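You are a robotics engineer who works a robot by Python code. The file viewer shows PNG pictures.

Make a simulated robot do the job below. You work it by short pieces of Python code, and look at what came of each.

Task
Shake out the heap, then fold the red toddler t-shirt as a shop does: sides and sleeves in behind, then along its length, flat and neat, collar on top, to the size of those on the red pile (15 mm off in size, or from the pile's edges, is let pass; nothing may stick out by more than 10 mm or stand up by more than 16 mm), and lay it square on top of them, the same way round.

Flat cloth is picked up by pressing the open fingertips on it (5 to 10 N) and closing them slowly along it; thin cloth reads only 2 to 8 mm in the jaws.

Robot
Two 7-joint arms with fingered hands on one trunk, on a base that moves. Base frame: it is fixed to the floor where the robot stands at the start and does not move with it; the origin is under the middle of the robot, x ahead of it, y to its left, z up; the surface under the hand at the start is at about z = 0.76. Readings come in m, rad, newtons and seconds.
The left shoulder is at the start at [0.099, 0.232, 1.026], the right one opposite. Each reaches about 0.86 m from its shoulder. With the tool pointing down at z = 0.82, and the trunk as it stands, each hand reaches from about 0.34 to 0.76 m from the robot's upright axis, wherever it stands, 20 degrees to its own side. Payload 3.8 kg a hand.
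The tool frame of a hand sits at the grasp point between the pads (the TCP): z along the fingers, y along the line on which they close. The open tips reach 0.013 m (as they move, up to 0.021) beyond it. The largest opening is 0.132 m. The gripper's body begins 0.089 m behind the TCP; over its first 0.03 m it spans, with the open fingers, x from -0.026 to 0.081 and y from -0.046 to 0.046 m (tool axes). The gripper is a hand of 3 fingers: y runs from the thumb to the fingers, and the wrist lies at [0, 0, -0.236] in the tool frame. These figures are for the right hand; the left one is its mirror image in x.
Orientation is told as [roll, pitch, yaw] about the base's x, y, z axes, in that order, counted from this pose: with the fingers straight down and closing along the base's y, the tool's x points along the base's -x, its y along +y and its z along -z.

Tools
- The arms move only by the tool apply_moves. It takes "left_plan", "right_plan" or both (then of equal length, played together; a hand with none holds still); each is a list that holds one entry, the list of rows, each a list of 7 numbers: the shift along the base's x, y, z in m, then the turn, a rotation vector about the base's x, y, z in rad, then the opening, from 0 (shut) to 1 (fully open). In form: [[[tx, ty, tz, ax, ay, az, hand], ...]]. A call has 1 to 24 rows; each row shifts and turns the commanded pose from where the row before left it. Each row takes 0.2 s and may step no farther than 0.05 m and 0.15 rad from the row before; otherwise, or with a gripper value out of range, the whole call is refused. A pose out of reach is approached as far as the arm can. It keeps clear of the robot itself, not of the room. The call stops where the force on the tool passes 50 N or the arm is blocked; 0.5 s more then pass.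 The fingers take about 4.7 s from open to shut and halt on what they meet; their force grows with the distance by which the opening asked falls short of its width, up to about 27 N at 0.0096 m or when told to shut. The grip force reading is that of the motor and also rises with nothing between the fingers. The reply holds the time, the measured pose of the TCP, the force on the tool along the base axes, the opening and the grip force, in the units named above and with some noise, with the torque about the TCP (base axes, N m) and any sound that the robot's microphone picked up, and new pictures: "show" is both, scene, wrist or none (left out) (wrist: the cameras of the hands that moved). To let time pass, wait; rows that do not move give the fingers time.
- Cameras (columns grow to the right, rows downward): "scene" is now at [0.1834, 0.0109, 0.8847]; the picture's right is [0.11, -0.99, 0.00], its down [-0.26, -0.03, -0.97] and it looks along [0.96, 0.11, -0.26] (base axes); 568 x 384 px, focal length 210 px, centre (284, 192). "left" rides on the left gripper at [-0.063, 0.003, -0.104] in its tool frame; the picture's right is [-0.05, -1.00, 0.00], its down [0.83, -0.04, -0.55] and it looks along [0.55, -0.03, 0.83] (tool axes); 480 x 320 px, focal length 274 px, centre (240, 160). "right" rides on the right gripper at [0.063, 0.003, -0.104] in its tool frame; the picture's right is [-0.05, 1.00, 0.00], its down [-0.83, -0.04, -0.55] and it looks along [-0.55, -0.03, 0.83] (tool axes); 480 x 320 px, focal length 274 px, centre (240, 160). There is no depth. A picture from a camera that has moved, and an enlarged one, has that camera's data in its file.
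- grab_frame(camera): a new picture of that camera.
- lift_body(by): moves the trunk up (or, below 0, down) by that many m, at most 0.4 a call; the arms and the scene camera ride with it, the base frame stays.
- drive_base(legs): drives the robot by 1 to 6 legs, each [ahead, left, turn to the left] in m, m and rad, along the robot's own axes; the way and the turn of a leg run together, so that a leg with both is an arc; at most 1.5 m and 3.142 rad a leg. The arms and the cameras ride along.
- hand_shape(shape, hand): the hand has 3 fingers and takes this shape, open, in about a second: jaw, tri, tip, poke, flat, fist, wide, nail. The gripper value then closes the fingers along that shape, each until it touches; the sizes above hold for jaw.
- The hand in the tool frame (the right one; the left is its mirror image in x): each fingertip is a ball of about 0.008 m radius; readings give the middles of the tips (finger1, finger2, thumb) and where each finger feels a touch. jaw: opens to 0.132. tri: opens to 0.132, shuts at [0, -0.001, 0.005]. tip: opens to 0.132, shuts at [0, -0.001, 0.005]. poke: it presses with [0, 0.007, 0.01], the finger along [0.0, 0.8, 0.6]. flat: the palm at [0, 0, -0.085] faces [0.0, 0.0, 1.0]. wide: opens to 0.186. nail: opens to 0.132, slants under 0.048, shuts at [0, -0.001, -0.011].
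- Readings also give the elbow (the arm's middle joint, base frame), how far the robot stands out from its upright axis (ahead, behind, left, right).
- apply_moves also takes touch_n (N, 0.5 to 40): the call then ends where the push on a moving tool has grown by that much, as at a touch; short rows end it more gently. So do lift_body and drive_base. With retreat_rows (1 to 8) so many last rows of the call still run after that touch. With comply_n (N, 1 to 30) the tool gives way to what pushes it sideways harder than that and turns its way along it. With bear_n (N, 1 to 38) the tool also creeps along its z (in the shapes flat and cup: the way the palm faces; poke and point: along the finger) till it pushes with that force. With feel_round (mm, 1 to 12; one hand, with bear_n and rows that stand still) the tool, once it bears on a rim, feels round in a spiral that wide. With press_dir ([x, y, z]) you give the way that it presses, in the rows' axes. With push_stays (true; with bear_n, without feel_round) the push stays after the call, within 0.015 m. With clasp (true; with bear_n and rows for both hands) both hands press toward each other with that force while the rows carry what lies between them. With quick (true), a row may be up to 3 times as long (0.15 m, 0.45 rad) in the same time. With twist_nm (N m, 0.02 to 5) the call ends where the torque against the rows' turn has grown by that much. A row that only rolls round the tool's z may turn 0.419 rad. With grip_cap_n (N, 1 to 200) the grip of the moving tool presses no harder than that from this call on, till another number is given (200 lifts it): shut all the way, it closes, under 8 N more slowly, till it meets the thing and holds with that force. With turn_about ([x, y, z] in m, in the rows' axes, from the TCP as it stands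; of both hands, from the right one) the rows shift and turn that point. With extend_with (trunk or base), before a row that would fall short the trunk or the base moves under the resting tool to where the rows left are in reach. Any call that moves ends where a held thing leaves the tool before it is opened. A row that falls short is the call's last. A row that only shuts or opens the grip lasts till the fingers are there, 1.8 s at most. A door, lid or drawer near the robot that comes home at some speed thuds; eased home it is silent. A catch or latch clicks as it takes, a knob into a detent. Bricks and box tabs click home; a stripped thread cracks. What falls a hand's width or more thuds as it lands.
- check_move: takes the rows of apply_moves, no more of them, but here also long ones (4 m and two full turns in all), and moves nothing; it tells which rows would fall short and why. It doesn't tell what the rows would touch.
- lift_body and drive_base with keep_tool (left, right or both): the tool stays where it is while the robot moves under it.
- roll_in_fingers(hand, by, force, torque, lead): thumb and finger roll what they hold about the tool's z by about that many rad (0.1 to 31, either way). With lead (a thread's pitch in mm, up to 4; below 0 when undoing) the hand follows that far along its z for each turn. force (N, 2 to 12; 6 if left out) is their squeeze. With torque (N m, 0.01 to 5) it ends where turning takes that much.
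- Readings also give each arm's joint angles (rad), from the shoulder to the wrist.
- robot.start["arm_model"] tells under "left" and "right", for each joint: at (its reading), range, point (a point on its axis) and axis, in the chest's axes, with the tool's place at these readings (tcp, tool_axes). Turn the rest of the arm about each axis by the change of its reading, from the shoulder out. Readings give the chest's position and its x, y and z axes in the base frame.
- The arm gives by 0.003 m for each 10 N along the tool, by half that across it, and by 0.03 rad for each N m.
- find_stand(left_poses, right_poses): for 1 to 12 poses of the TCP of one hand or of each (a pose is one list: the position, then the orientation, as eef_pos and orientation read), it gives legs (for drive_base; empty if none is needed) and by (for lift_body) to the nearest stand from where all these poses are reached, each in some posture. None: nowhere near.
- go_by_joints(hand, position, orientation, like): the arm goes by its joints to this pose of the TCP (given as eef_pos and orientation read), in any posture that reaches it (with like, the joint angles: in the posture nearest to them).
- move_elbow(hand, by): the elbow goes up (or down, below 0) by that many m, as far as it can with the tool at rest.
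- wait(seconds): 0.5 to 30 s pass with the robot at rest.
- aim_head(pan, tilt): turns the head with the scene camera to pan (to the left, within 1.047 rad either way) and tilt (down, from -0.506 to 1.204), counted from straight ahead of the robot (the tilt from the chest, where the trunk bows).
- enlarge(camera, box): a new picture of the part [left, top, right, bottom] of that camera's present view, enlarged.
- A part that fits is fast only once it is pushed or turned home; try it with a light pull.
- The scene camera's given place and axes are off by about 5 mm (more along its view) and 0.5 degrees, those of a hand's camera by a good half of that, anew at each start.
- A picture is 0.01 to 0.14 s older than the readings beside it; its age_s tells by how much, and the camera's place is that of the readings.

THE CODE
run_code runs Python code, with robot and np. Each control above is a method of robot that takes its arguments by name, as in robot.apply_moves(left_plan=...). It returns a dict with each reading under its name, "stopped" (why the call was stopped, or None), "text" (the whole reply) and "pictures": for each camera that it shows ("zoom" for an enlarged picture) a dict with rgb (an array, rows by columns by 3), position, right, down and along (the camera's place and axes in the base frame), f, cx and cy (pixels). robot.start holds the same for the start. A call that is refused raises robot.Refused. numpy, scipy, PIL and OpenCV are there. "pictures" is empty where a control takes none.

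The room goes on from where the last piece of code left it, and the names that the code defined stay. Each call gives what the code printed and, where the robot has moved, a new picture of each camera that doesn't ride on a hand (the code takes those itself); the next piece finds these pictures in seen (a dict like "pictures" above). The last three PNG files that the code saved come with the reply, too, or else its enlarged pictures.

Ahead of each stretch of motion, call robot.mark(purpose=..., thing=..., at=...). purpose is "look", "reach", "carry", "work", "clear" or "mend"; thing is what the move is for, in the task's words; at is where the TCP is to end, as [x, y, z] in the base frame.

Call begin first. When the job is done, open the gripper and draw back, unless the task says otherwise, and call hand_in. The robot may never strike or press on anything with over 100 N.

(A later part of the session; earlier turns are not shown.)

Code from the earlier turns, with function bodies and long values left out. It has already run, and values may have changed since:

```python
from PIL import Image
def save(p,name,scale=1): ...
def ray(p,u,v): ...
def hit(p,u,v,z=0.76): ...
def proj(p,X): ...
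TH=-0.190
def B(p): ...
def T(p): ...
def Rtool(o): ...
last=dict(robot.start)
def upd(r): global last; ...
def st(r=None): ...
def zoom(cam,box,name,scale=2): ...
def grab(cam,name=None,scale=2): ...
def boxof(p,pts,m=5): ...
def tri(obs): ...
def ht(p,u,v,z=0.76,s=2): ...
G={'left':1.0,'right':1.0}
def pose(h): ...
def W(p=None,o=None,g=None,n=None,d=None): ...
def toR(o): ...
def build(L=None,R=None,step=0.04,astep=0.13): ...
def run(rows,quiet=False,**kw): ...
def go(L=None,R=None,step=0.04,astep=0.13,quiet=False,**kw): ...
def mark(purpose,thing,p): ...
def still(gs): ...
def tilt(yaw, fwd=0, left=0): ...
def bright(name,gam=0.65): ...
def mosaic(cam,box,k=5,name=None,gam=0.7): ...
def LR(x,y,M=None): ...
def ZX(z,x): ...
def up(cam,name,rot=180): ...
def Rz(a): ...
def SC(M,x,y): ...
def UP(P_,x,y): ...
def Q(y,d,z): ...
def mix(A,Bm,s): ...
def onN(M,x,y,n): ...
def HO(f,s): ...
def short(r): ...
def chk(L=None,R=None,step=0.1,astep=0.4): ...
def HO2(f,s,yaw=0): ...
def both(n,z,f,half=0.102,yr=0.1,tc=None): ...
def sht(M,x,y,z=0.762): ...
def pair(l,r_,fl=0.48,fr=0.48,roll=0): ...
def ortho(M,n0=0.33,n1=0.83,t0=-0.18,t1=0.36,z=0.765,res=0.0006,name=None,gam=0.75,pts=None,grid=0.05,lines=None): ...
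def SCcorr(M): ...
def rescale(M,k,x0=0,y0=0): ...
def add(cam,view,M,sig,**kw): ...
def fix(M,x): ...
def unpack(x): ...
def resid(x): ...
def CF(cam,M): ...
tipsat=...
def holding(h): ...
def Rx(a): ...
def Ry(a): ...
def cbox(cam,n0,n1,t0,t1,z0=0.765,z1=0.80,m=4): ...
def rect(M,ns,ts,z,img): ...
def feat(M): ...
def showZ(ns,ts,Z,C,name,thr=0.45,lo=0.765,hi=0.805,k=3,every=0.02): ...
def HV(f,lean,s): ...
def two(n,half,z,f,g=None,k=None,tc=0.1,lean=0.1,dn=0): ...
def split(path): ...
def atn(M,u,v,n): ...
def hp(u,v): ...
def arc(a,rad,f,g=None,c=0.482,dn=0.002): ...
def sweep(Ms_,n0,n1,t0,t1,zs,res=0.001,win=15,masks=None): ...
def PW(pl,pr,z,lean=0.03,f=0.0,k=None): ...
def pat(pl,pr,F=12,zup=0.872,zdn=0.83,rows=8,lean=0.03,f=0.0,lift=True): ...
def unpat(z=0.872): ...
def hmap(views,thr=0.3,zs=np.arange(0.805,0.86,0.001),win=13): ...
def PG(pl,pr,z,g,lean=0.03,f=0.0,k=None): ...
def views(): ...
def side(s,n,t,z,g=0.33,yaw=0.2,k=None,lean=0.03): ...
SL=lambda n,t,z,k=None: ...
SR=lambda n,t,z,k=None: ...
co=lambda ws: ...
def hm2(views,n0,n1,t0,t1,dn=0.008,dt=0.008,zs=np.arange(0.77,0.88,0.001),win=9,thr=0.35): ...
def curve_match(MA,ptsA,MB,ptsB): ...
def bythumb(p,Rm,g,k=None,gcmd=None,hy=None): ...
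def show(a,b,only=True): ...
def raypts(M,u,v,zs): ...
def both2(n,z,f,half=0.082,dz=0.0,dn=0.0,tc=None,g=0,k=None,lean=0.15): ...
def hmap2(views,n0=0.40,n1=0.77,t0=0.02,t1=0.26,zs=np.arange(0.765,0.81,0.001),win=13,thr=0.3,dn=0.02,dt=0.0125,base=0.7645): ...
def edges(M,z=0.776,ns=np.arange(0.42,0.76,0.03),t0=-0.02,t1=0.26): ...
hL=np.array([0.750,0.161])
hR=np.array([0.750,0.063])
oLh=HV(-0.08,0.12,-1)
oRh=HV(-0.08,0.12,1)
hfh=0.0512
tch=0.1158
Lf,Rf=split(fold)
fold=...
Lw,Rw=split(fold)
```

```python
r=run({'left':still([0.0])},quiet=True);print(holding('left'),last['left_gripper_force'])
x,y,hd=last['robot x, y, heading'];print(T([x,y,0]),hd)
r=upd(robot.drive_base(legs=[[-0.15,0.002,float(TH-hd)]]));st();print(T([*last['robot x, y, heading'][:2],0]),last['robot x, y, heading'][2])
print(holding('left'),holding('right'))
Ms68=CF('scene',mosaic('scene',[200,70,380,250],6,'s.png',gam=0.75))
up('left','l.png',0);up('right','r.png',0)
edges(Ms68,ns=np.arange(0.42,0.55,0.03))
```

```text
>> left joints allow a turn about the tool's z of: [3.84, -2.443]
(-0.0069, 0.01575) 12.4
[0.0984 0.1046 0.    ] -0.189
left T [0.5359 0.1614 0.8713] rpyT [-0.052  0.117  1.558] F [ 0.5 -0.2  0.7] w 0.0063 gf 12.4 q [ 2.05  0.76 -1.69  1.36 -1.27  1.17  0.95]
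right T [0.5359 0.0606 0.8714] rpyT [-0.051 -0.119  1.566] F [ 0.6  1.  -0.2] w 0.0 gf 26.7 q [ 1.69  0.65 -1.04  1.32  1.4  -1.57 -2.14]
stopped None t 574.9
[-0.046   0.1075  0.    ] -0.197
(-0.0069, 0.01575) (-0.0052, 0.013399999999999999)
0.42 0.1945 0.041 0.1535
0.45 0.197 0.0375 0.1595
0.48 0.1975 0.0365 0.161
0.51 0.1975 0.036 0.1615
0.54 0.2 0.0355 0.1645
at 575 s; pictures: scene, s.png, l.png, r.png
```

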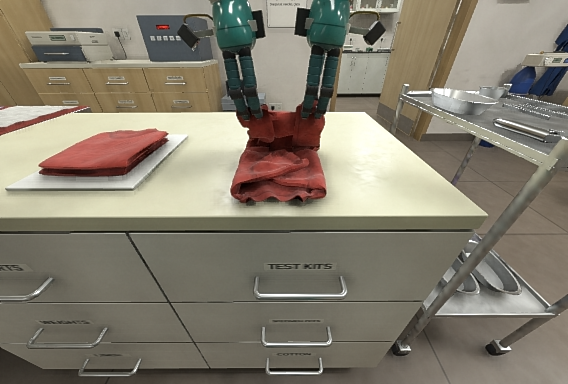

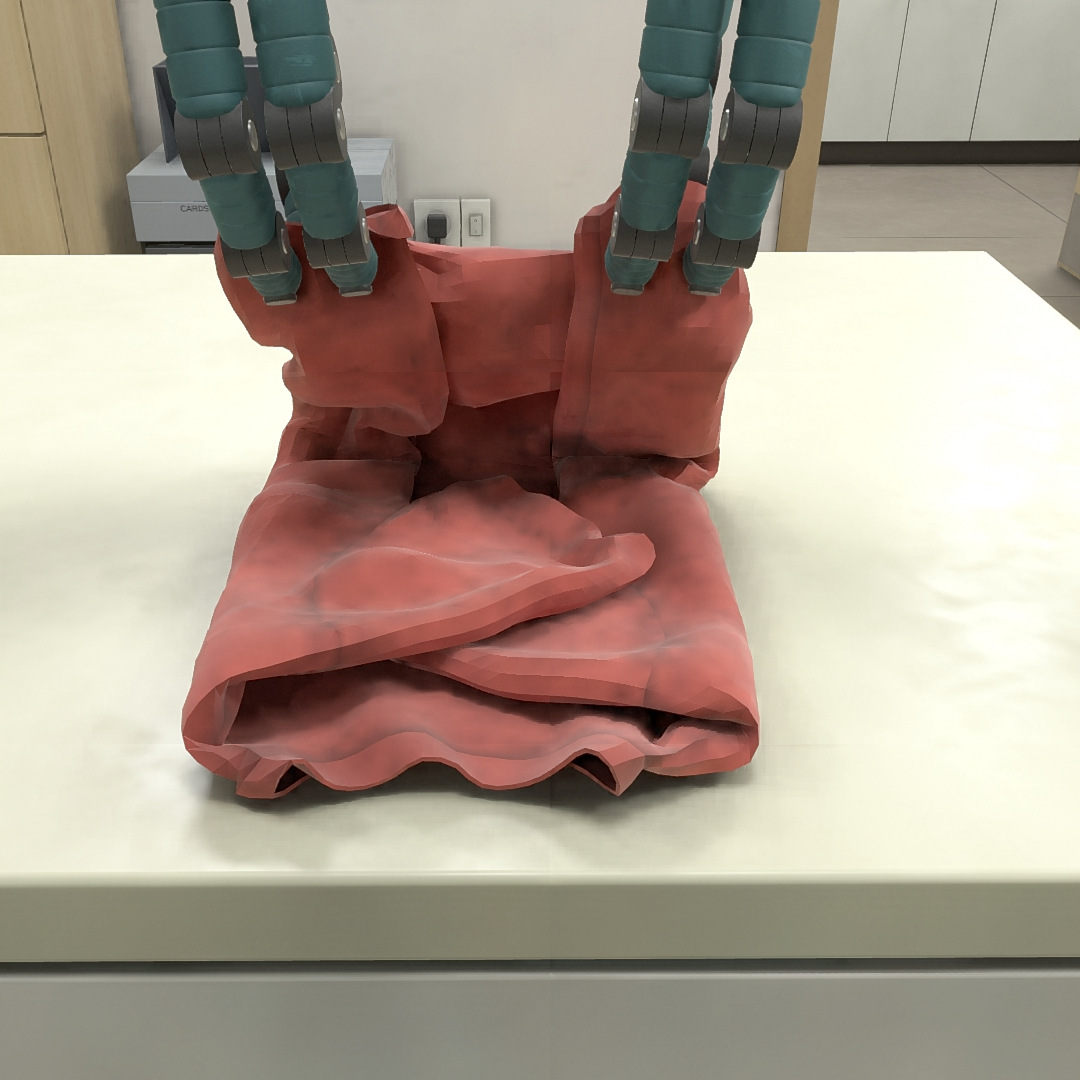

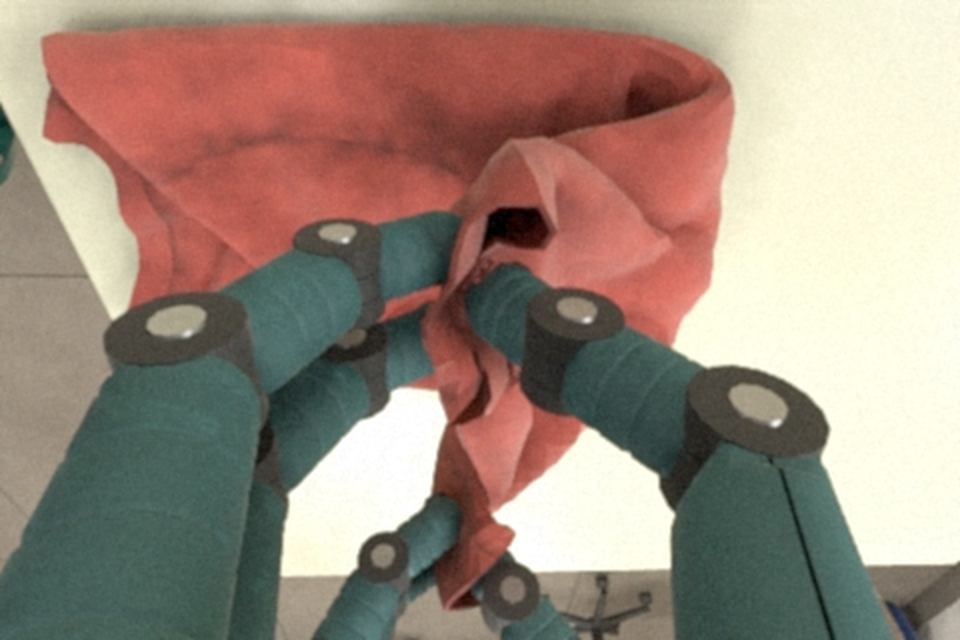

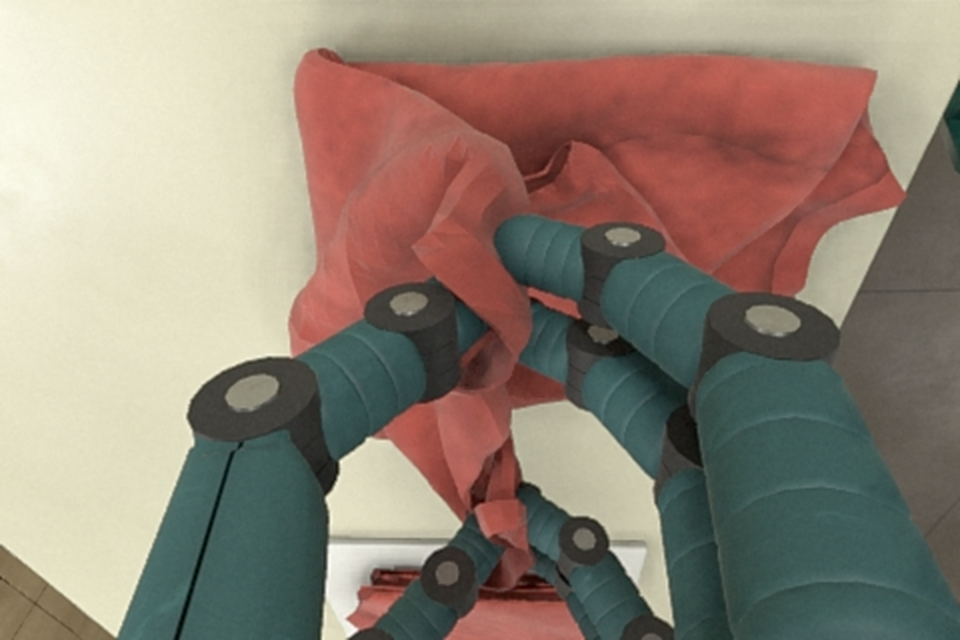

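```python
Ll=CF('left',grab('left'));Rr_=CF('right',grab('right'))
print('neck scene',T(hit(Ms68,275,797,0.769)),T(hit(Ms68,620,795,0.769)))
print('neck L',T(hit(Ll,44/2,137/2,0.772)),'shoulder L',T(hit(Ll,42/2,37/2,0.778)),'neck R',T(hit(Rr_,905/2,204/2,0.772)),'shoulder R',T(hit(Rr_,877/2,71/2,0.778)))
tch=0.1145
fold=[two(0.49,0.051,0.86,0.2,0,tc=0.113,lean=0.11),two(0.455,0.051,0.84,0.33,0,tc=tch,lean=0.1),two(0.437,0.051,0.82,0.42,0,tc=tch,lean=0.1)]
Lw,Rw=split(fold)
if chk(co(Lw+[W([0.436,0.1655,0.798],HV(0.45,0.1,-1))]),co(Rw+[W([0.436,0.0635,0.798],HV(0.45,0.1,1))]),step=0.03):
    go(Lw,Rw,step=0.015);print(holding('left'),holding('right'))
    Lh69=CF('left',mosaic('left',[40,0,480,240],3,'l.png',gam=0.8));Rh69=CF('right',mosaic('right',[0,0,440,240],3,'r.png',gam=0.8))
    a=ortho(Lh69,0.36,0.63,0.10,0.23,0.78,0.0004,grid=0.02,pts=tipsat('left',0));b=ortho(Rh69,0.36,0.63,0.0,0.13,0.78,0.0004,grid=0.02,pts=tipsat('right',0))
    Image.fromarray(np.hstack([a,b])).save('o1.png')
```

```text
neck scene [0.4002 0.1676 0.769 ] [0.4004 0.0788 0.769 ]
neck L [0.3872 0.1555 0.772 ] shoulder L [0.405  0.1892 0.778 ] neck R [0.3831 0.095  0.772 ] shoulder R [0.4159 0.044  0.778 ]
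['every row is in reach']
  >> left joints allow a turn about the tool's z of: [5.411, -2.094] | right joints allow a turn about the tool's z of: [5.411, -2.443]
left T [0.4374 0.166  0.8193] rpyT [-0.417  0.089  1.531] F [ 0.4 -0.2  0.6] w 0.0061 gf 12.0 q [ 2.07  0.87 -1.88  2.09 -2.1   1.01  1.87]
right T [0.437  0.0633 0.8197] rpyT [-0.415 -0.089  1.609] F [ 0.9  1.  -0.1] w 0.0 gf 26.8 q [ 1.5   0.79 -1.18  2.06  0.88 -1.51 -1.6 ]
stopped None t 577.6
(-0.0057, 0.0144) (-0.0052, 0.01265)
at 578 s; pictures: scene, l.png, r.png, o1.png
```

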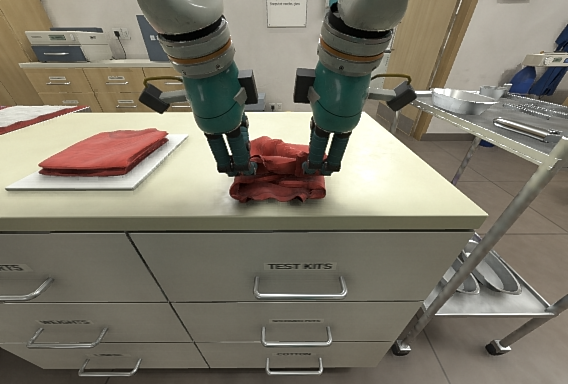

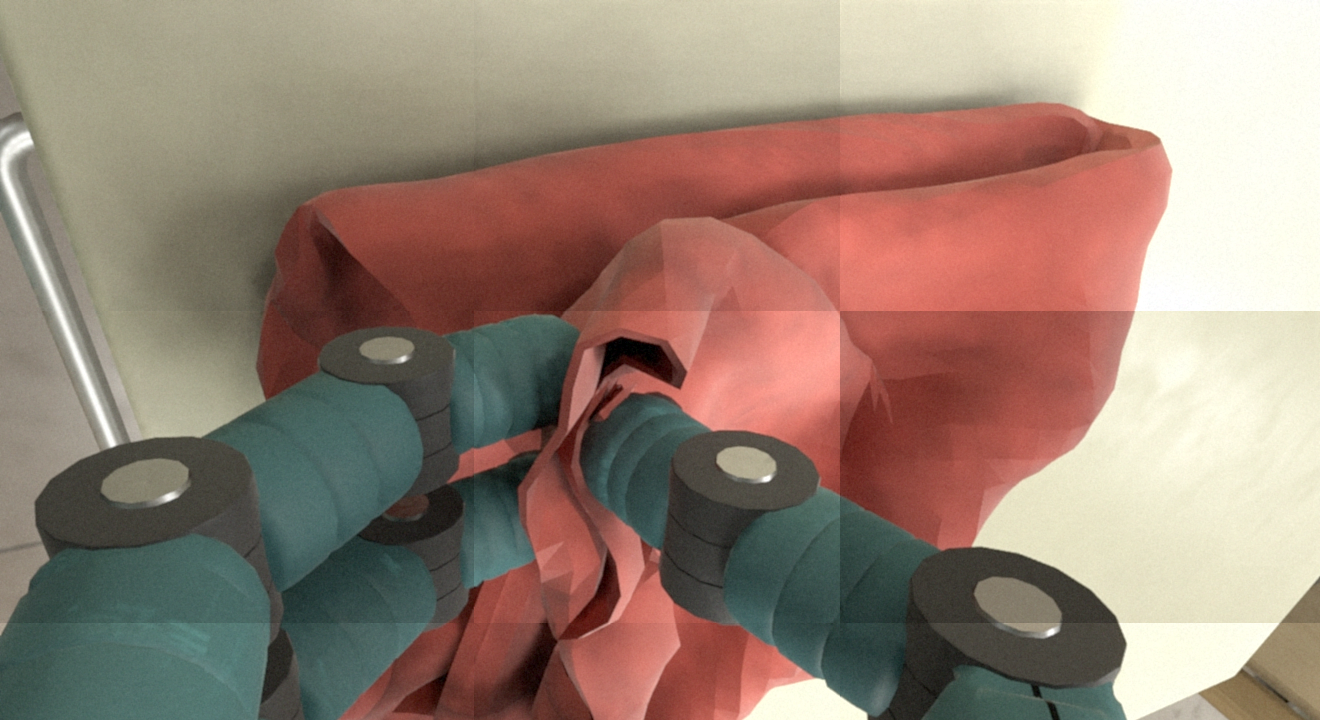

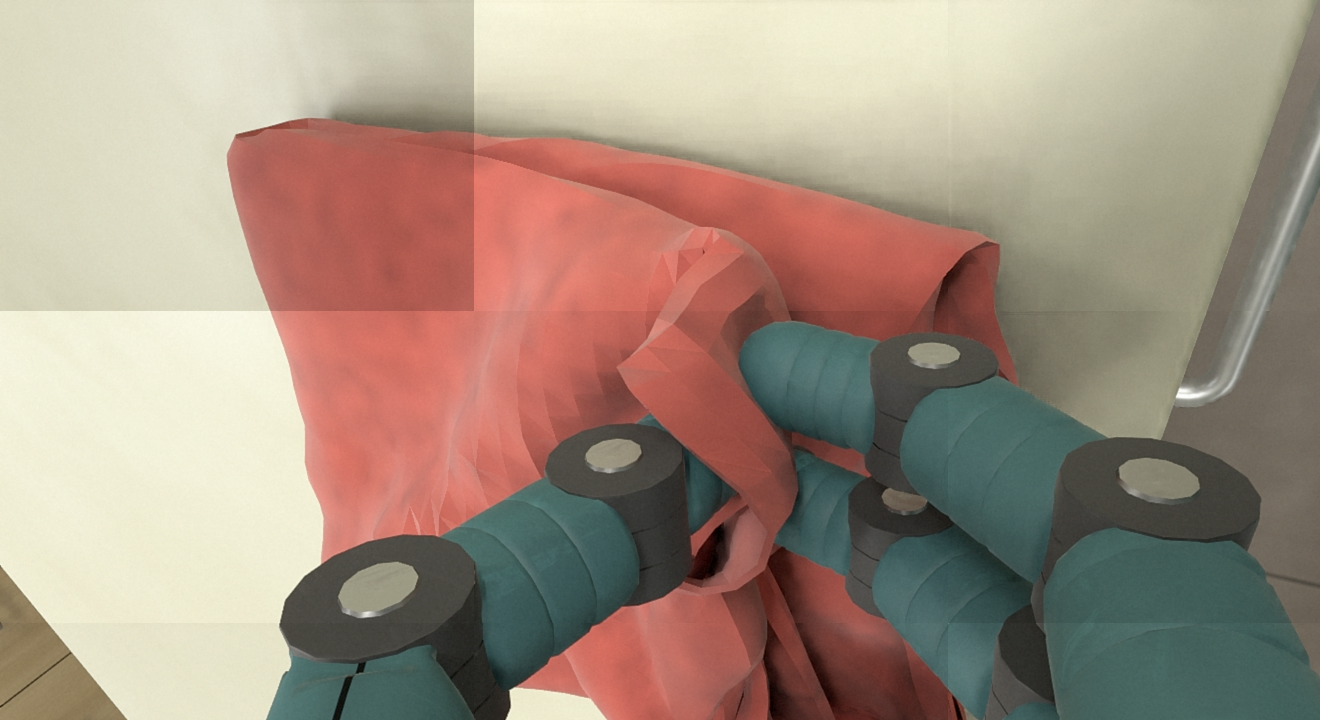

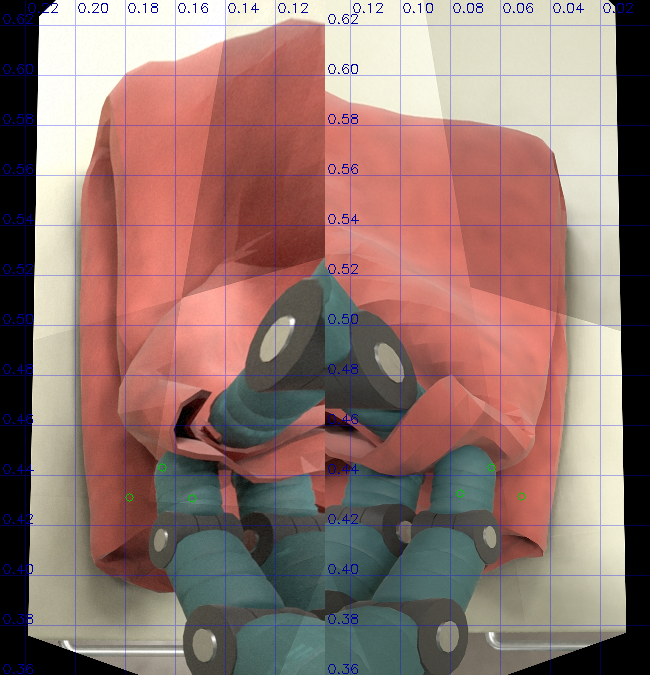

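```python
Lw,Rw=split([two(0.434,0.0515,0.799,0.45,0,tc=0.1155,k=3,dn=-0.002)])
go(Lw,Rw,quiet=True)
mark('clear','red toddler t-shirt: let the hem go',[0.49,0.045,0.90])
tcq=0.1155
Lw,Rw=split([two(0.421,0.0515,0.804,0.3,0.28,5,tc=tcq),two(0.398,0.0515,0.806,0.2,0.28,3,tc=tcq),two(0.402,0.057,0.85,0.15,0.7,2,tc=tcq),two(0.485,0.072,0.90,0.0,0.7,tc=tcq)])
if chk(co(Lw),co(Rw),step=0.03):
    go(Lw,Rw,step=0.03)
    Ms70=CF('scene',mosaic('scene',[215,120,345,215],6,None));Image.fromarray(((Ms70['rgb']/255.)**0.75*255).astype(np.uint8)).resize((1170,855),Image.LANCZOS).save('s.png')
    Lh70=CF('left',mosaic('left',[20,0,460,280],3,'l.png',gam=0.85));Rh70=CF('right',mosaic('right',[20,0,460,280],3,'r.png',gam=0.85))
    H_,C_=hmap2([Ms70,Lh70,Rh70],n0=0.39,n1=0.61,t0=0.02,t1=0.21,dn=0.015,zs=np.arange(0.77,0.83,0.001))
```

```text
>> left joints allow a turn about the tool's z of: [5.585, -2.094] | right joints allow a turn about the tool's z of: [4.712, -2.618]
['every row is in reach']
  >> left joints allow a turn about the tool's z of: [4.014, -2.443] | right joints allow a turn about the tool's z of: [5.061, -0.873]
left T [0.486  0.1878 0.9003] rpyT [-0.002  0.098  1.569] F [ 0.4 -0.2  0.5] w 0.0897 gf 0.1 q [ 2.12  0.91 -1.71  1.59 -1.24  1.21  1.04]
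right T [0.485  0.0429 0.9001] rpyT [-0.    -0.106  1.569] F [ 0.6  0.7 -0.3] w 0.0916 gf 0.1 q [ 1.67  0.76 -1.    1.55  1.48 -1.66 -2.02]
stopped None t 582.8
        200  187  175  162  150  137  125  112  100   87   75   62   50   37   25
0.595     .    .    .    .    .    .    .    .    .    .    .    .    .    .    .
0.580     .    .    .    .    .    .    .    .    .    .    .    .    .    .    .
0.565     .    .   44   46    .    .   43    .   38   38   37   36   27    .    .
0.550     .    .    .    .   58    .    .    .   38   40   39   38   36    .    .
0.535     .    .   44   56   53   52   61    .   36   36   38   39    .    .    .
0.520     .    .   55   43   49   49   54   54    .   35   38    .   32    .    .
0.505     .    .   37   38   36   35   53   54   49    .    .    .   31    .    .
0.490     .    .   38   37   37   35   29   27   42   42   43    .    .   26    .
0.475    16    .   38   38    .   27   25   25   26   36   29   58   58   30    .
0.460     .   37   41    .   30   29   27   26   26   26   29   37    .   33    .
0.445     .    .    .    .   26    .    8   27   28   29   30    .   26    .    .
0.430     .    .    .   15   11   17   16   53   51    .    .    .   40    .    .
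0.415     .   20    .   13    .   13    6   38    .    .   15   29    .    .    .
0.400     .    .    .    .    .    .    .    .    .    .    .   19    .    .    .
at 583 s; pictures: scene, s.png, l.png, r.png
```

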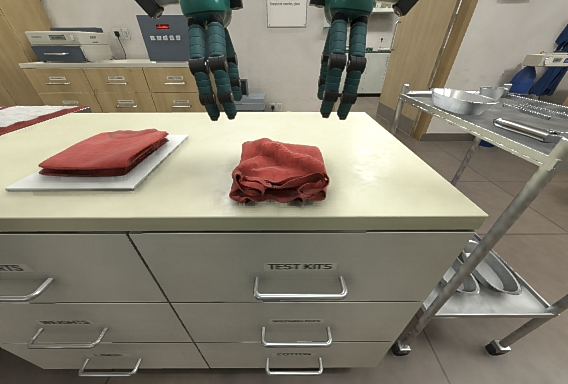

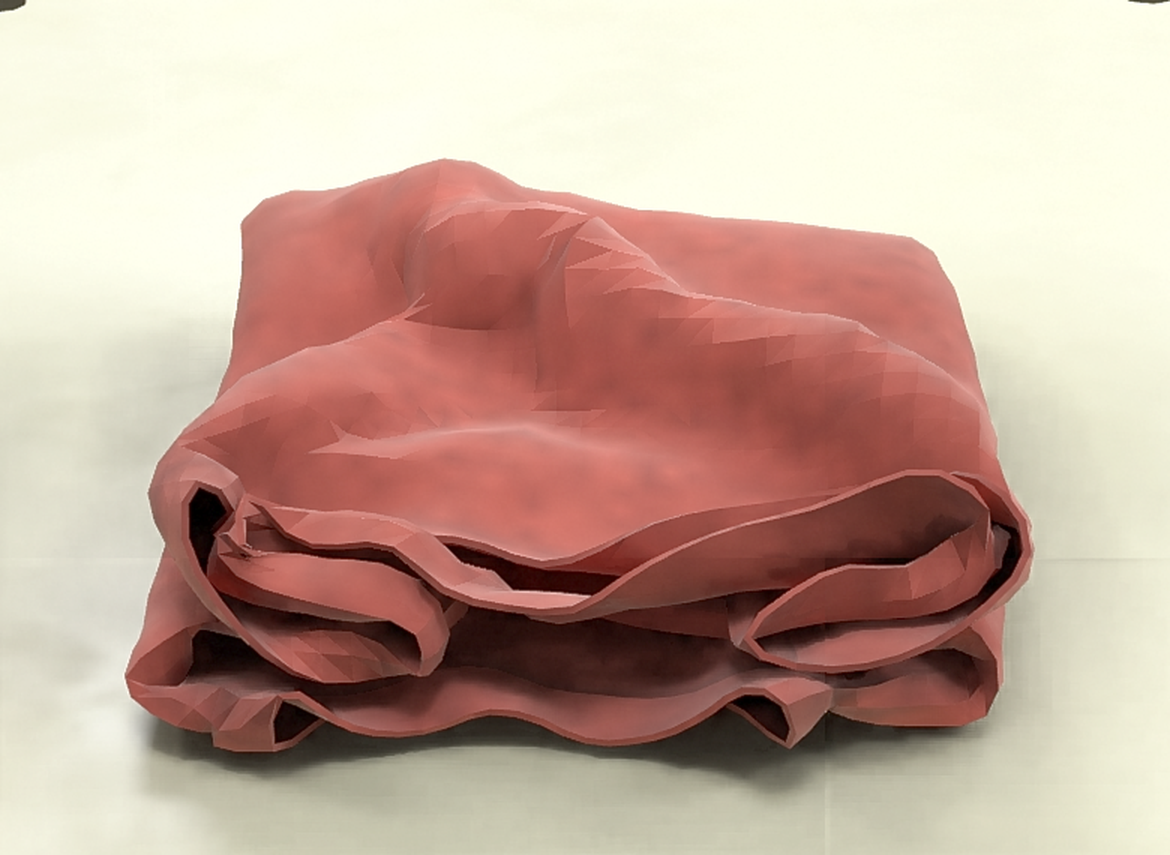

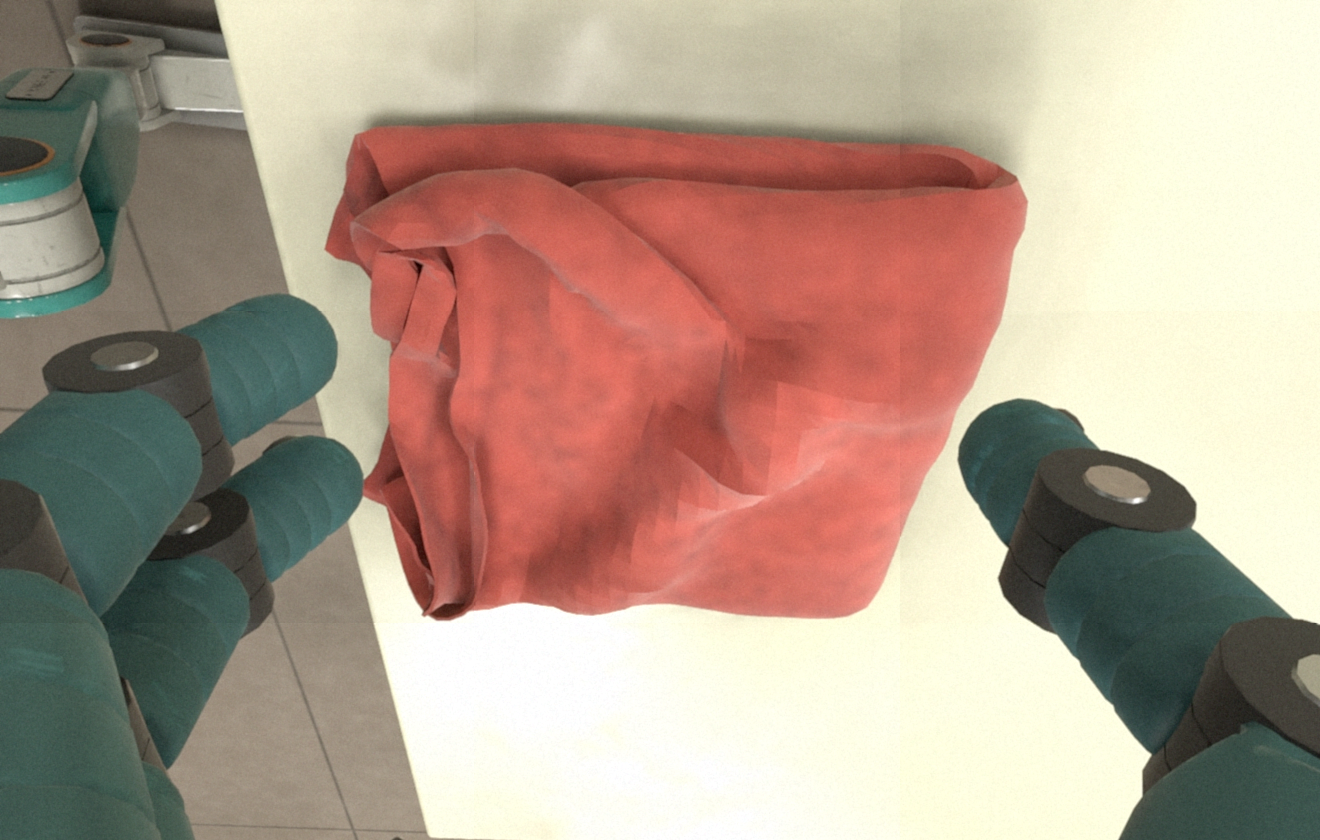

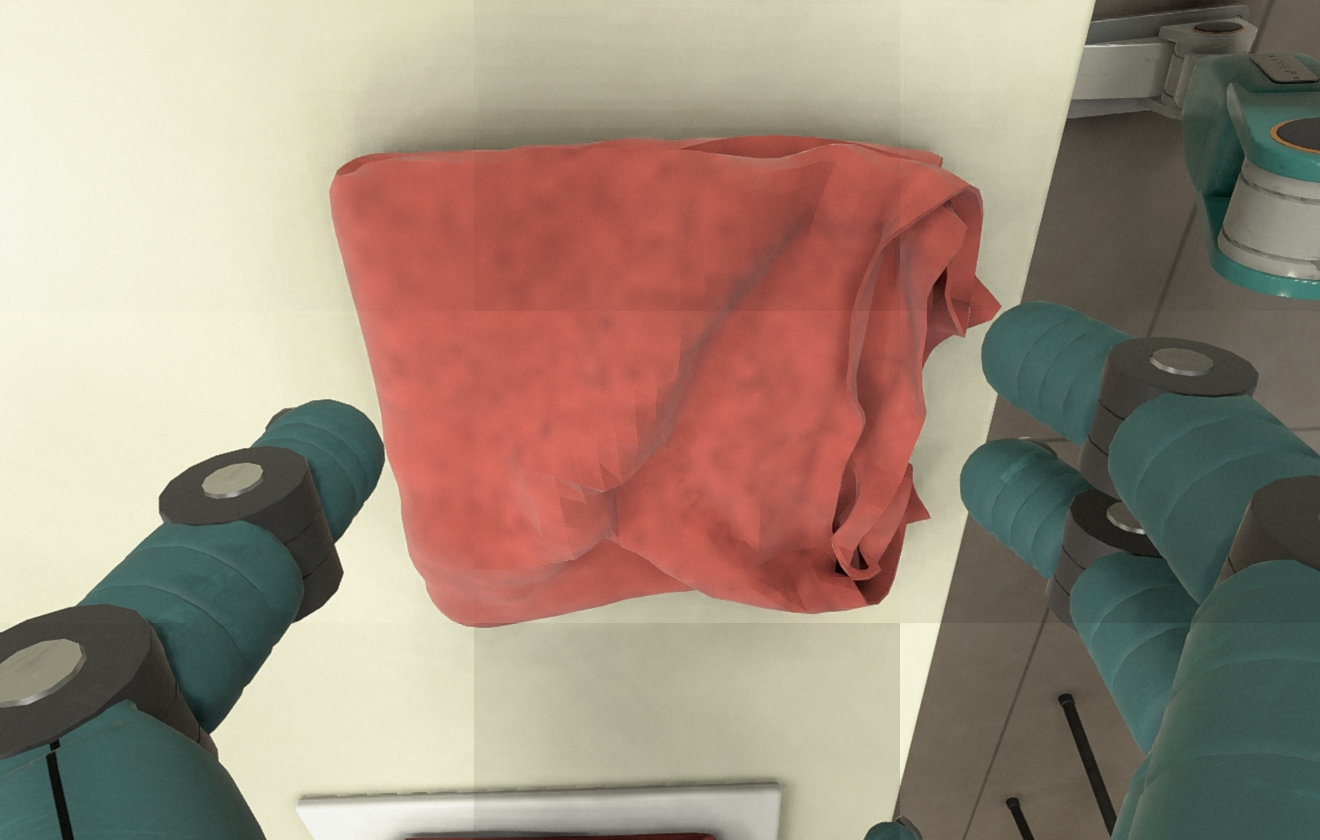

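```python
pl0,pr0=(0.478,0.152),(0.474,0.080)
path=[PW((0.48,0.165),(0.477,0.067),0.86,lean=0.18,k=9),PW(pl0,pr0,0.815,lean=0.24,k=5),PW(pl0,pr0,(0.793,0.794),lean=0.24,k=3),PW((0.460,0.159),(0.457,0.079),(0.793,0.794),lean=0.24,k=6)]
Lw,Rw=split(path)
if chk(co(Lw),co(Rw),step=0.03):
    mark('work','red toddler t-shirt: smooth the outer layer',[0.457,0.079,0.794])
    go(Lw,Rw)
    Ms71=CF('scene',mosaic('scene',[215,120,345,215],6,None));Image.fromarray(((Ms71['rgb']/255.)**0.75*255).astype(np.uint8)).resize((1170,855),Image.LANCZOS).save('s.png')
    Lh71=CF('left',mosaic('left',[40,0,480,260],2,'l.png',gam=0.85));Rh71=CF('right',mosaic('right',[0,0,440,260],2,'r.png',gam=0.85))
```

```text
['every row is in reach']
  >> left joints allow a turn about the tool's z of: [4.014, -2.443] | right joints allow a turn about the tool's z of: [5.236, -1.047]
left T [0.46   0.158  0.7935] rpyT [0.002 0.232 1.567] F [ 0.2 -0.4  0.6] w 0.0 gf 27.0 q [ 1.94  0.86 -1.76  1.66 -1.36  0.91  1.12]
right T [0.4567 0.0788 0.7938] rpyT [ 0.005 -0.229  1.567] F [ 0.7  0.8 -0.3] w 0.0 gf 27.4 q [ 1.48  0.71 -1.05  1.62  1.35 -1.42 -1.98]
stopped None t 587.7
at 596 s; pictures: scene, s.png, l.png, r.png
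```

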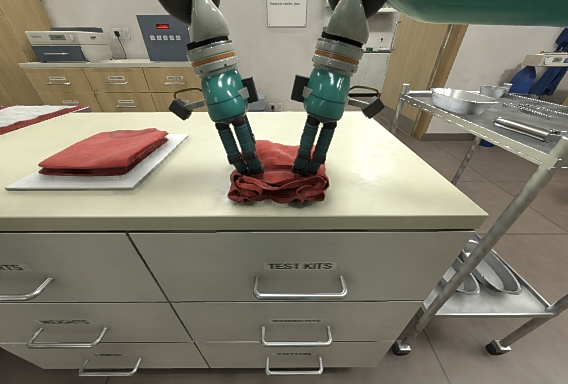

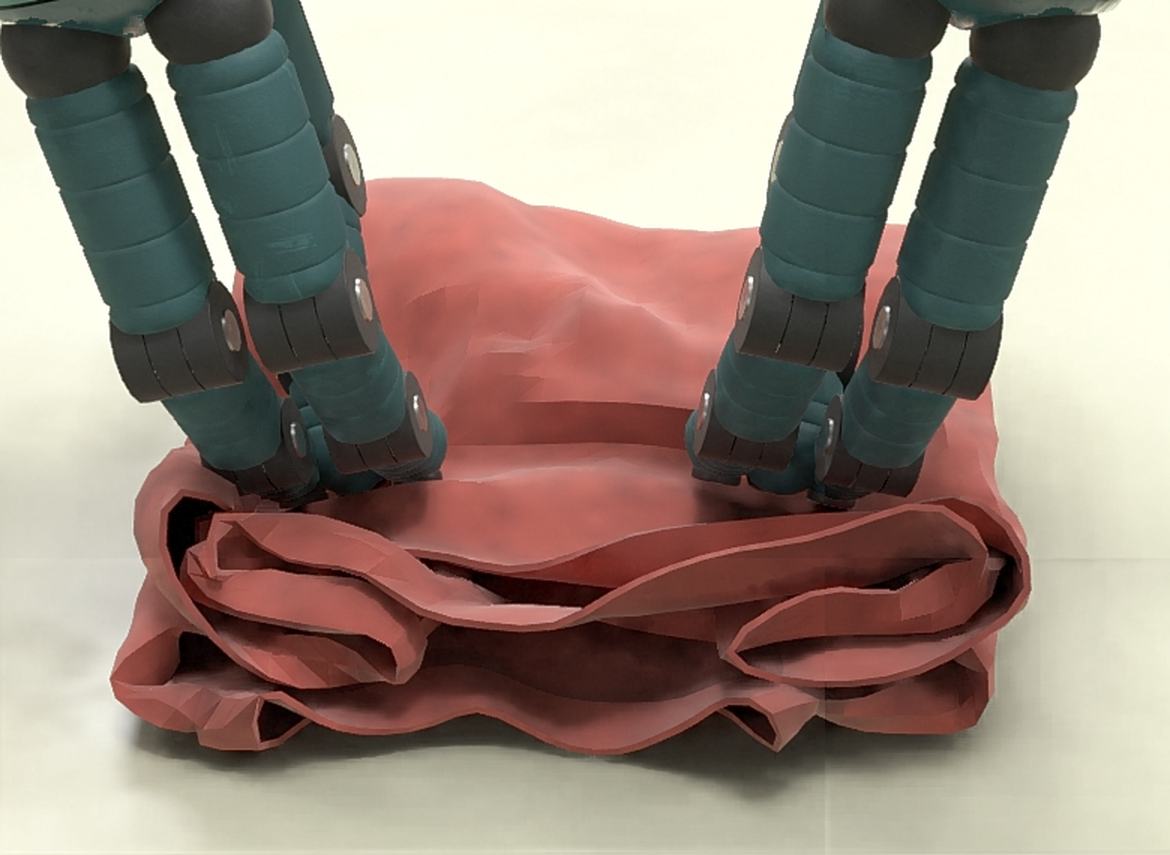

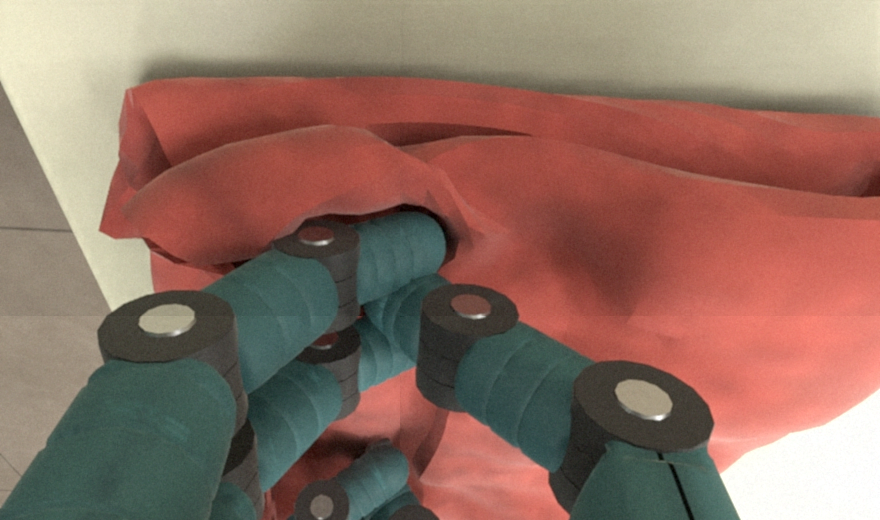

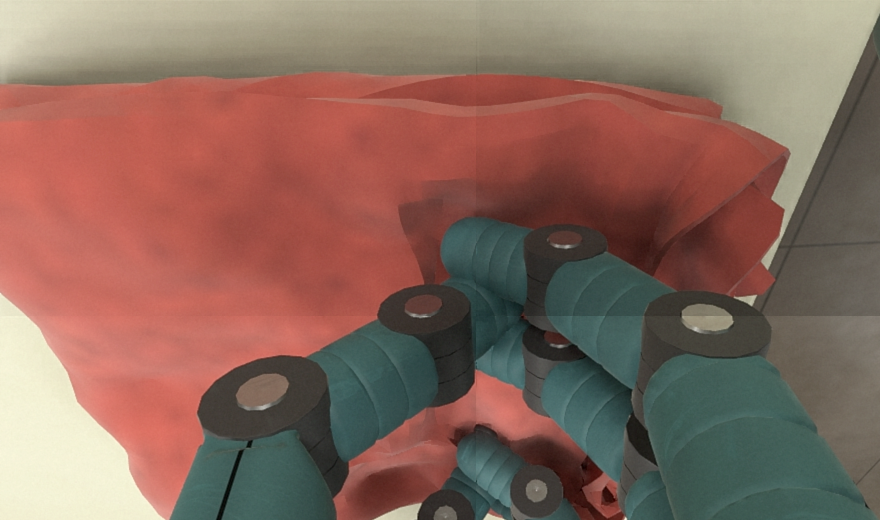

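```python
path=[PW((0.460,0.160),(0.457,0.078),0.83,lean=0.2,k=3),PW((0.515,0.175),(0.515,0.058),0.875,lean=0.08,k=4)]
Lw,Rw=split(path)
mark('reach','red toddler t-shirt: the fold',[0.56,0.06,0.80])
go(Lw,Rw,quiet=True)
def big(cam,box,name,gam=0.75,s=1.5):
    M=CF(cam,mosaic(cam,box,6,None));h,w=M['rgb'].shape[:2]
    Image.fromarray(((M['rgb']/255.)**gam*255).astype(np.uint8)).resize((int(w*s),int(h*s)),Image.LANCZOS).save(name);return M
Ms72=big('scene',[215,120,345,215],'s.png')
Lh72=CF('left',mosaic('left',[0,0,440,280],3,'l.png',gam=0.85));Rh72=CF('right',mosaic('right',[40,0,480,280],3,'r.png',gam=0.85))
H_,C_=hmap2([Ms72,Lh72,Rh72],n0=0.39,n1=0.61,t0=0.02,t1=0.21,dn=0.015,zs=np.arange(0.77,0.83,0.001))
```

```text
>> left joints allow a turn about the tool's z of: [4.014, -2.443] | right joints allow a turn about the tool's z of: [5.236, -0.873]
        200  187  175  162  150  137  125  112  100   87   75   62   50   37   25
0.595     .    .    .    .    .    .    .    .    .    .    .    .    .    .    .
0.580     .    .    .    .    .    .    .    .    .    .    .    .    .    .    .
0.565     .   12    8   16    6    6   29    .    .    .    .    .   19    .    .
0.550     .   12   38    .    6    .    .   22    .    .    .   34    .    .    .
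0.535     .    .   38   47   59    .    .    8   25    .   35   12    .   36    .
0.520     .    .   42   41   15   56    .    .    .    .   36   36    .   36    .
0.505     .   34   54   25   54    .    .    .    .    .   28   34   33   34    .
0.490     .   26   10   47    6    .    .    .    .    .   29   22    .   27    .
0.475     .    .   30   30   29    .    .    .    .    6    .   23   32   34    .
0.460     .   33   15   39   39    .    .    .    .   15    .    .   33   32    .
0.445     .   36    6   39   50    .    .    .   25   48   47    .    .    .    .
0.430     .   43    .   49   49   15   27   26   28   47    .   33   17    .    .
0.415     .    .    .    .    .    .    6    .   37    .   43    7    .    .    .
0.400     .    .    .    .    .    .    .    .    .    .    .   21    .    .    .
at 598 s; pictures: scene, s.png, l.png, r.png
```

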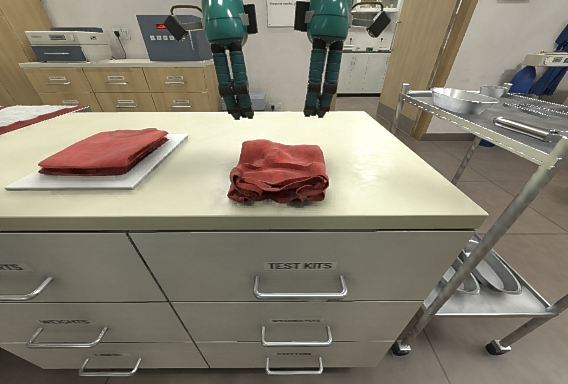

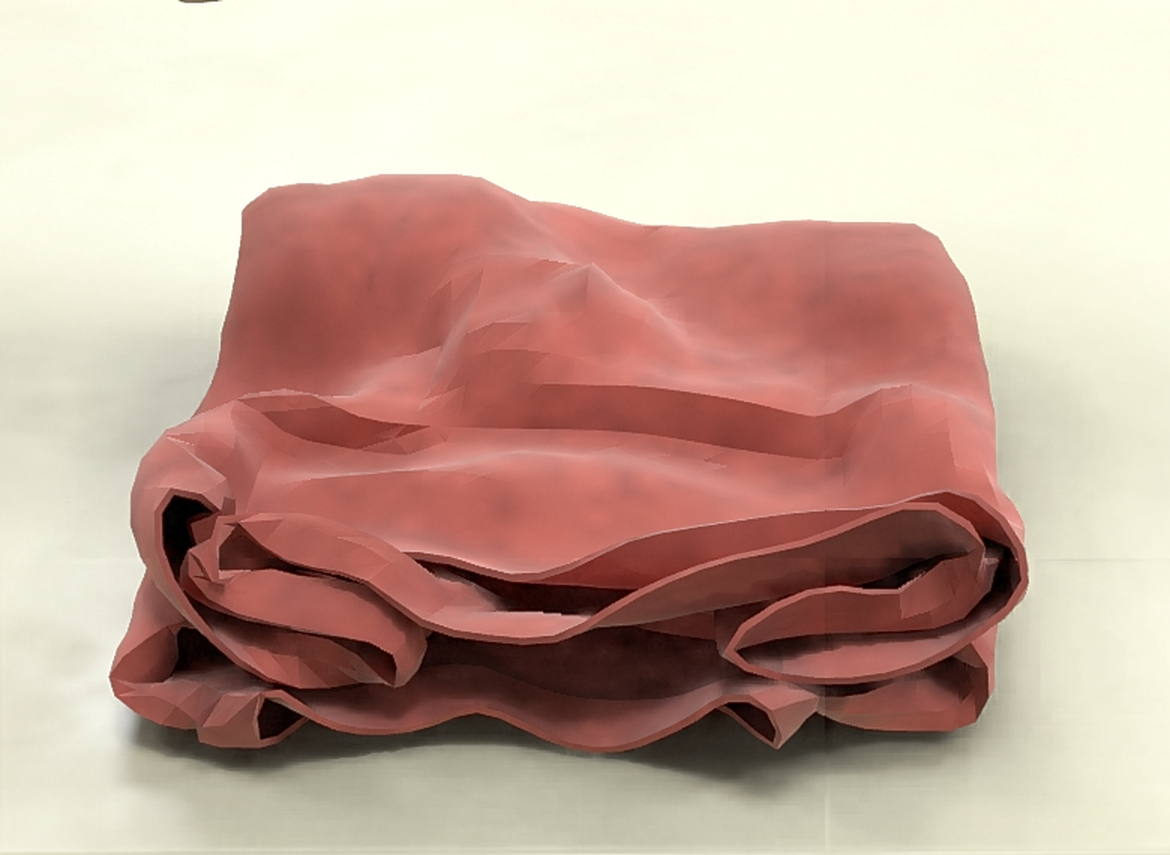

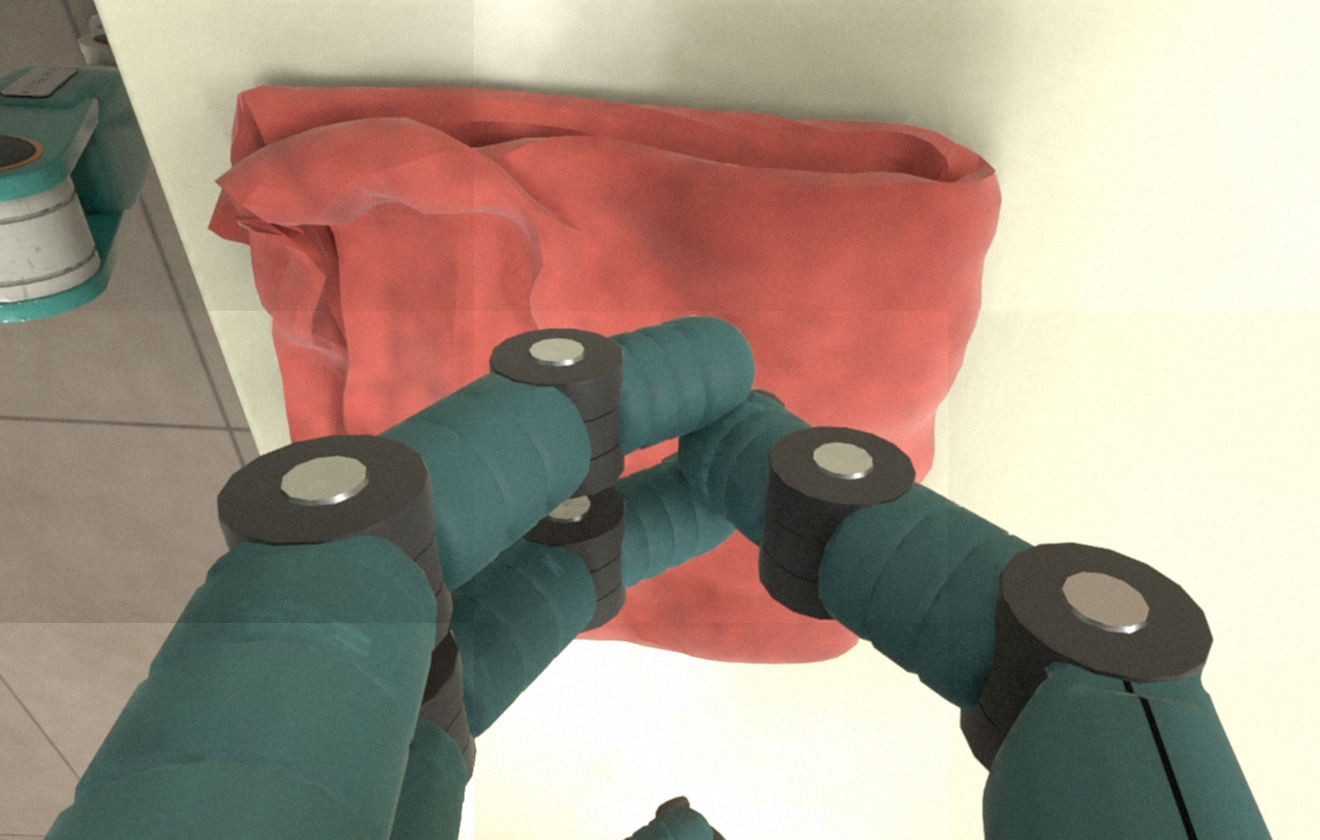

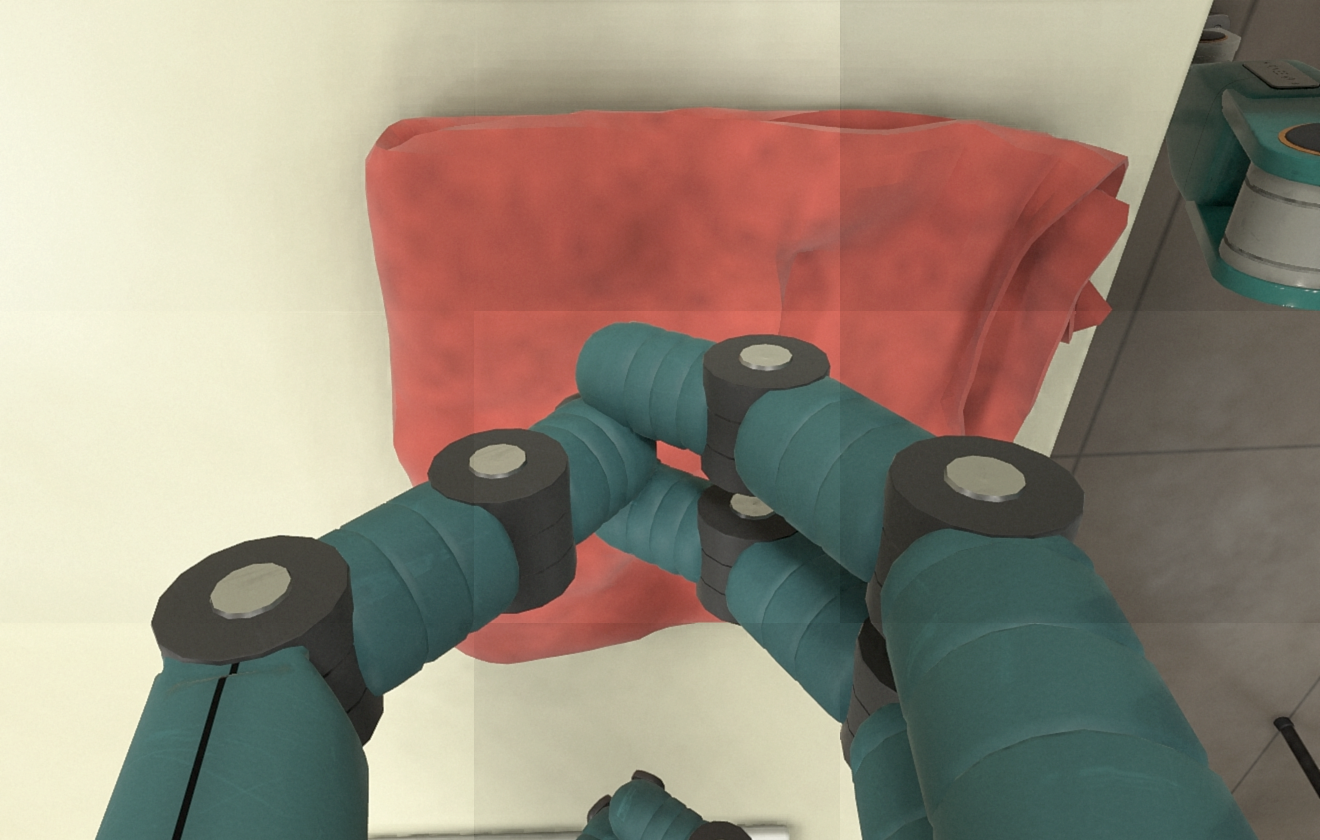

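```python
pl,pr=(0.556,0.170),(0.556,0.062)
Lw,Rw=split([PW(pl,pr,0.84,0.05,k=3),PW(pl,pr,0.788,0.05,k=4)])
if chk(co(Lw+[W([*pl,0.775])]),co(Rw+[W([*pr,0.775])])):
    mark('work','red toddler t-shirt: crease the fold',[0.556,0.062,0.78])
    go(Lw,Rw,quiet=True)
    r=run({'left':still([0]*6),'right':still([0]*6)},bear_n=9)
    Mz=big('scene',[215,120,345,215],'s0.png')
    Lw,Rw=split([PW(pl,pr,0.835,0.05,k=3),PW((0.52,0.18),(0.52,0.052),0.865,0.08,k=2)]);go(Lw,Rw,quiet=True)
    Ms73=big('scene',[215,120,345,215],'s.png')
    Lh73=CF('left',mosaic('left',[0,0,440,280],2,'l.png',gam=0.85));Rh73=CF('right',mosaic('right',[40,0,480,280],2,'r.png',gam=0.85))
```

```text
['every row is in reach']
  >> left joints allow a turn about the tool's z of: [3.84, -2.269] | right joints allow a turn about the tool's z of: [5.411, -0.698]
  >> left joints allow a turn about the tool's z of: [3.84, -2.269] | right joints allow a turn about the tool's z of: [6.109, -0.698]
left T [0.5557 0.1698 0.7838] rpyT [-0.008  0.047  1.572] F [-0.7  0.5  7.3] w 0.0 gf 26.7 q [ 1.93  0.6  -1.75  1.09 -1.28  1.15  0.84]
right T [0.5556 0.0631 0.7806] rpyT [-0.007 -0.052  1.57 ] F [-1.3 -0.1  8.5] w 0.0 gf 26.8 q [ 1.64  0.48 -1.11  1.02  1.32 -1.48 -2.3 ]
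stopped None t 602.0
  >> left joints allow a turn about the tool's z of: [4.014, -2.443] | right joints allow a turn about the tool's z of: [5.236, -0.873]
at 605 s; pictures: scene, s.png, l.png, r.png
```

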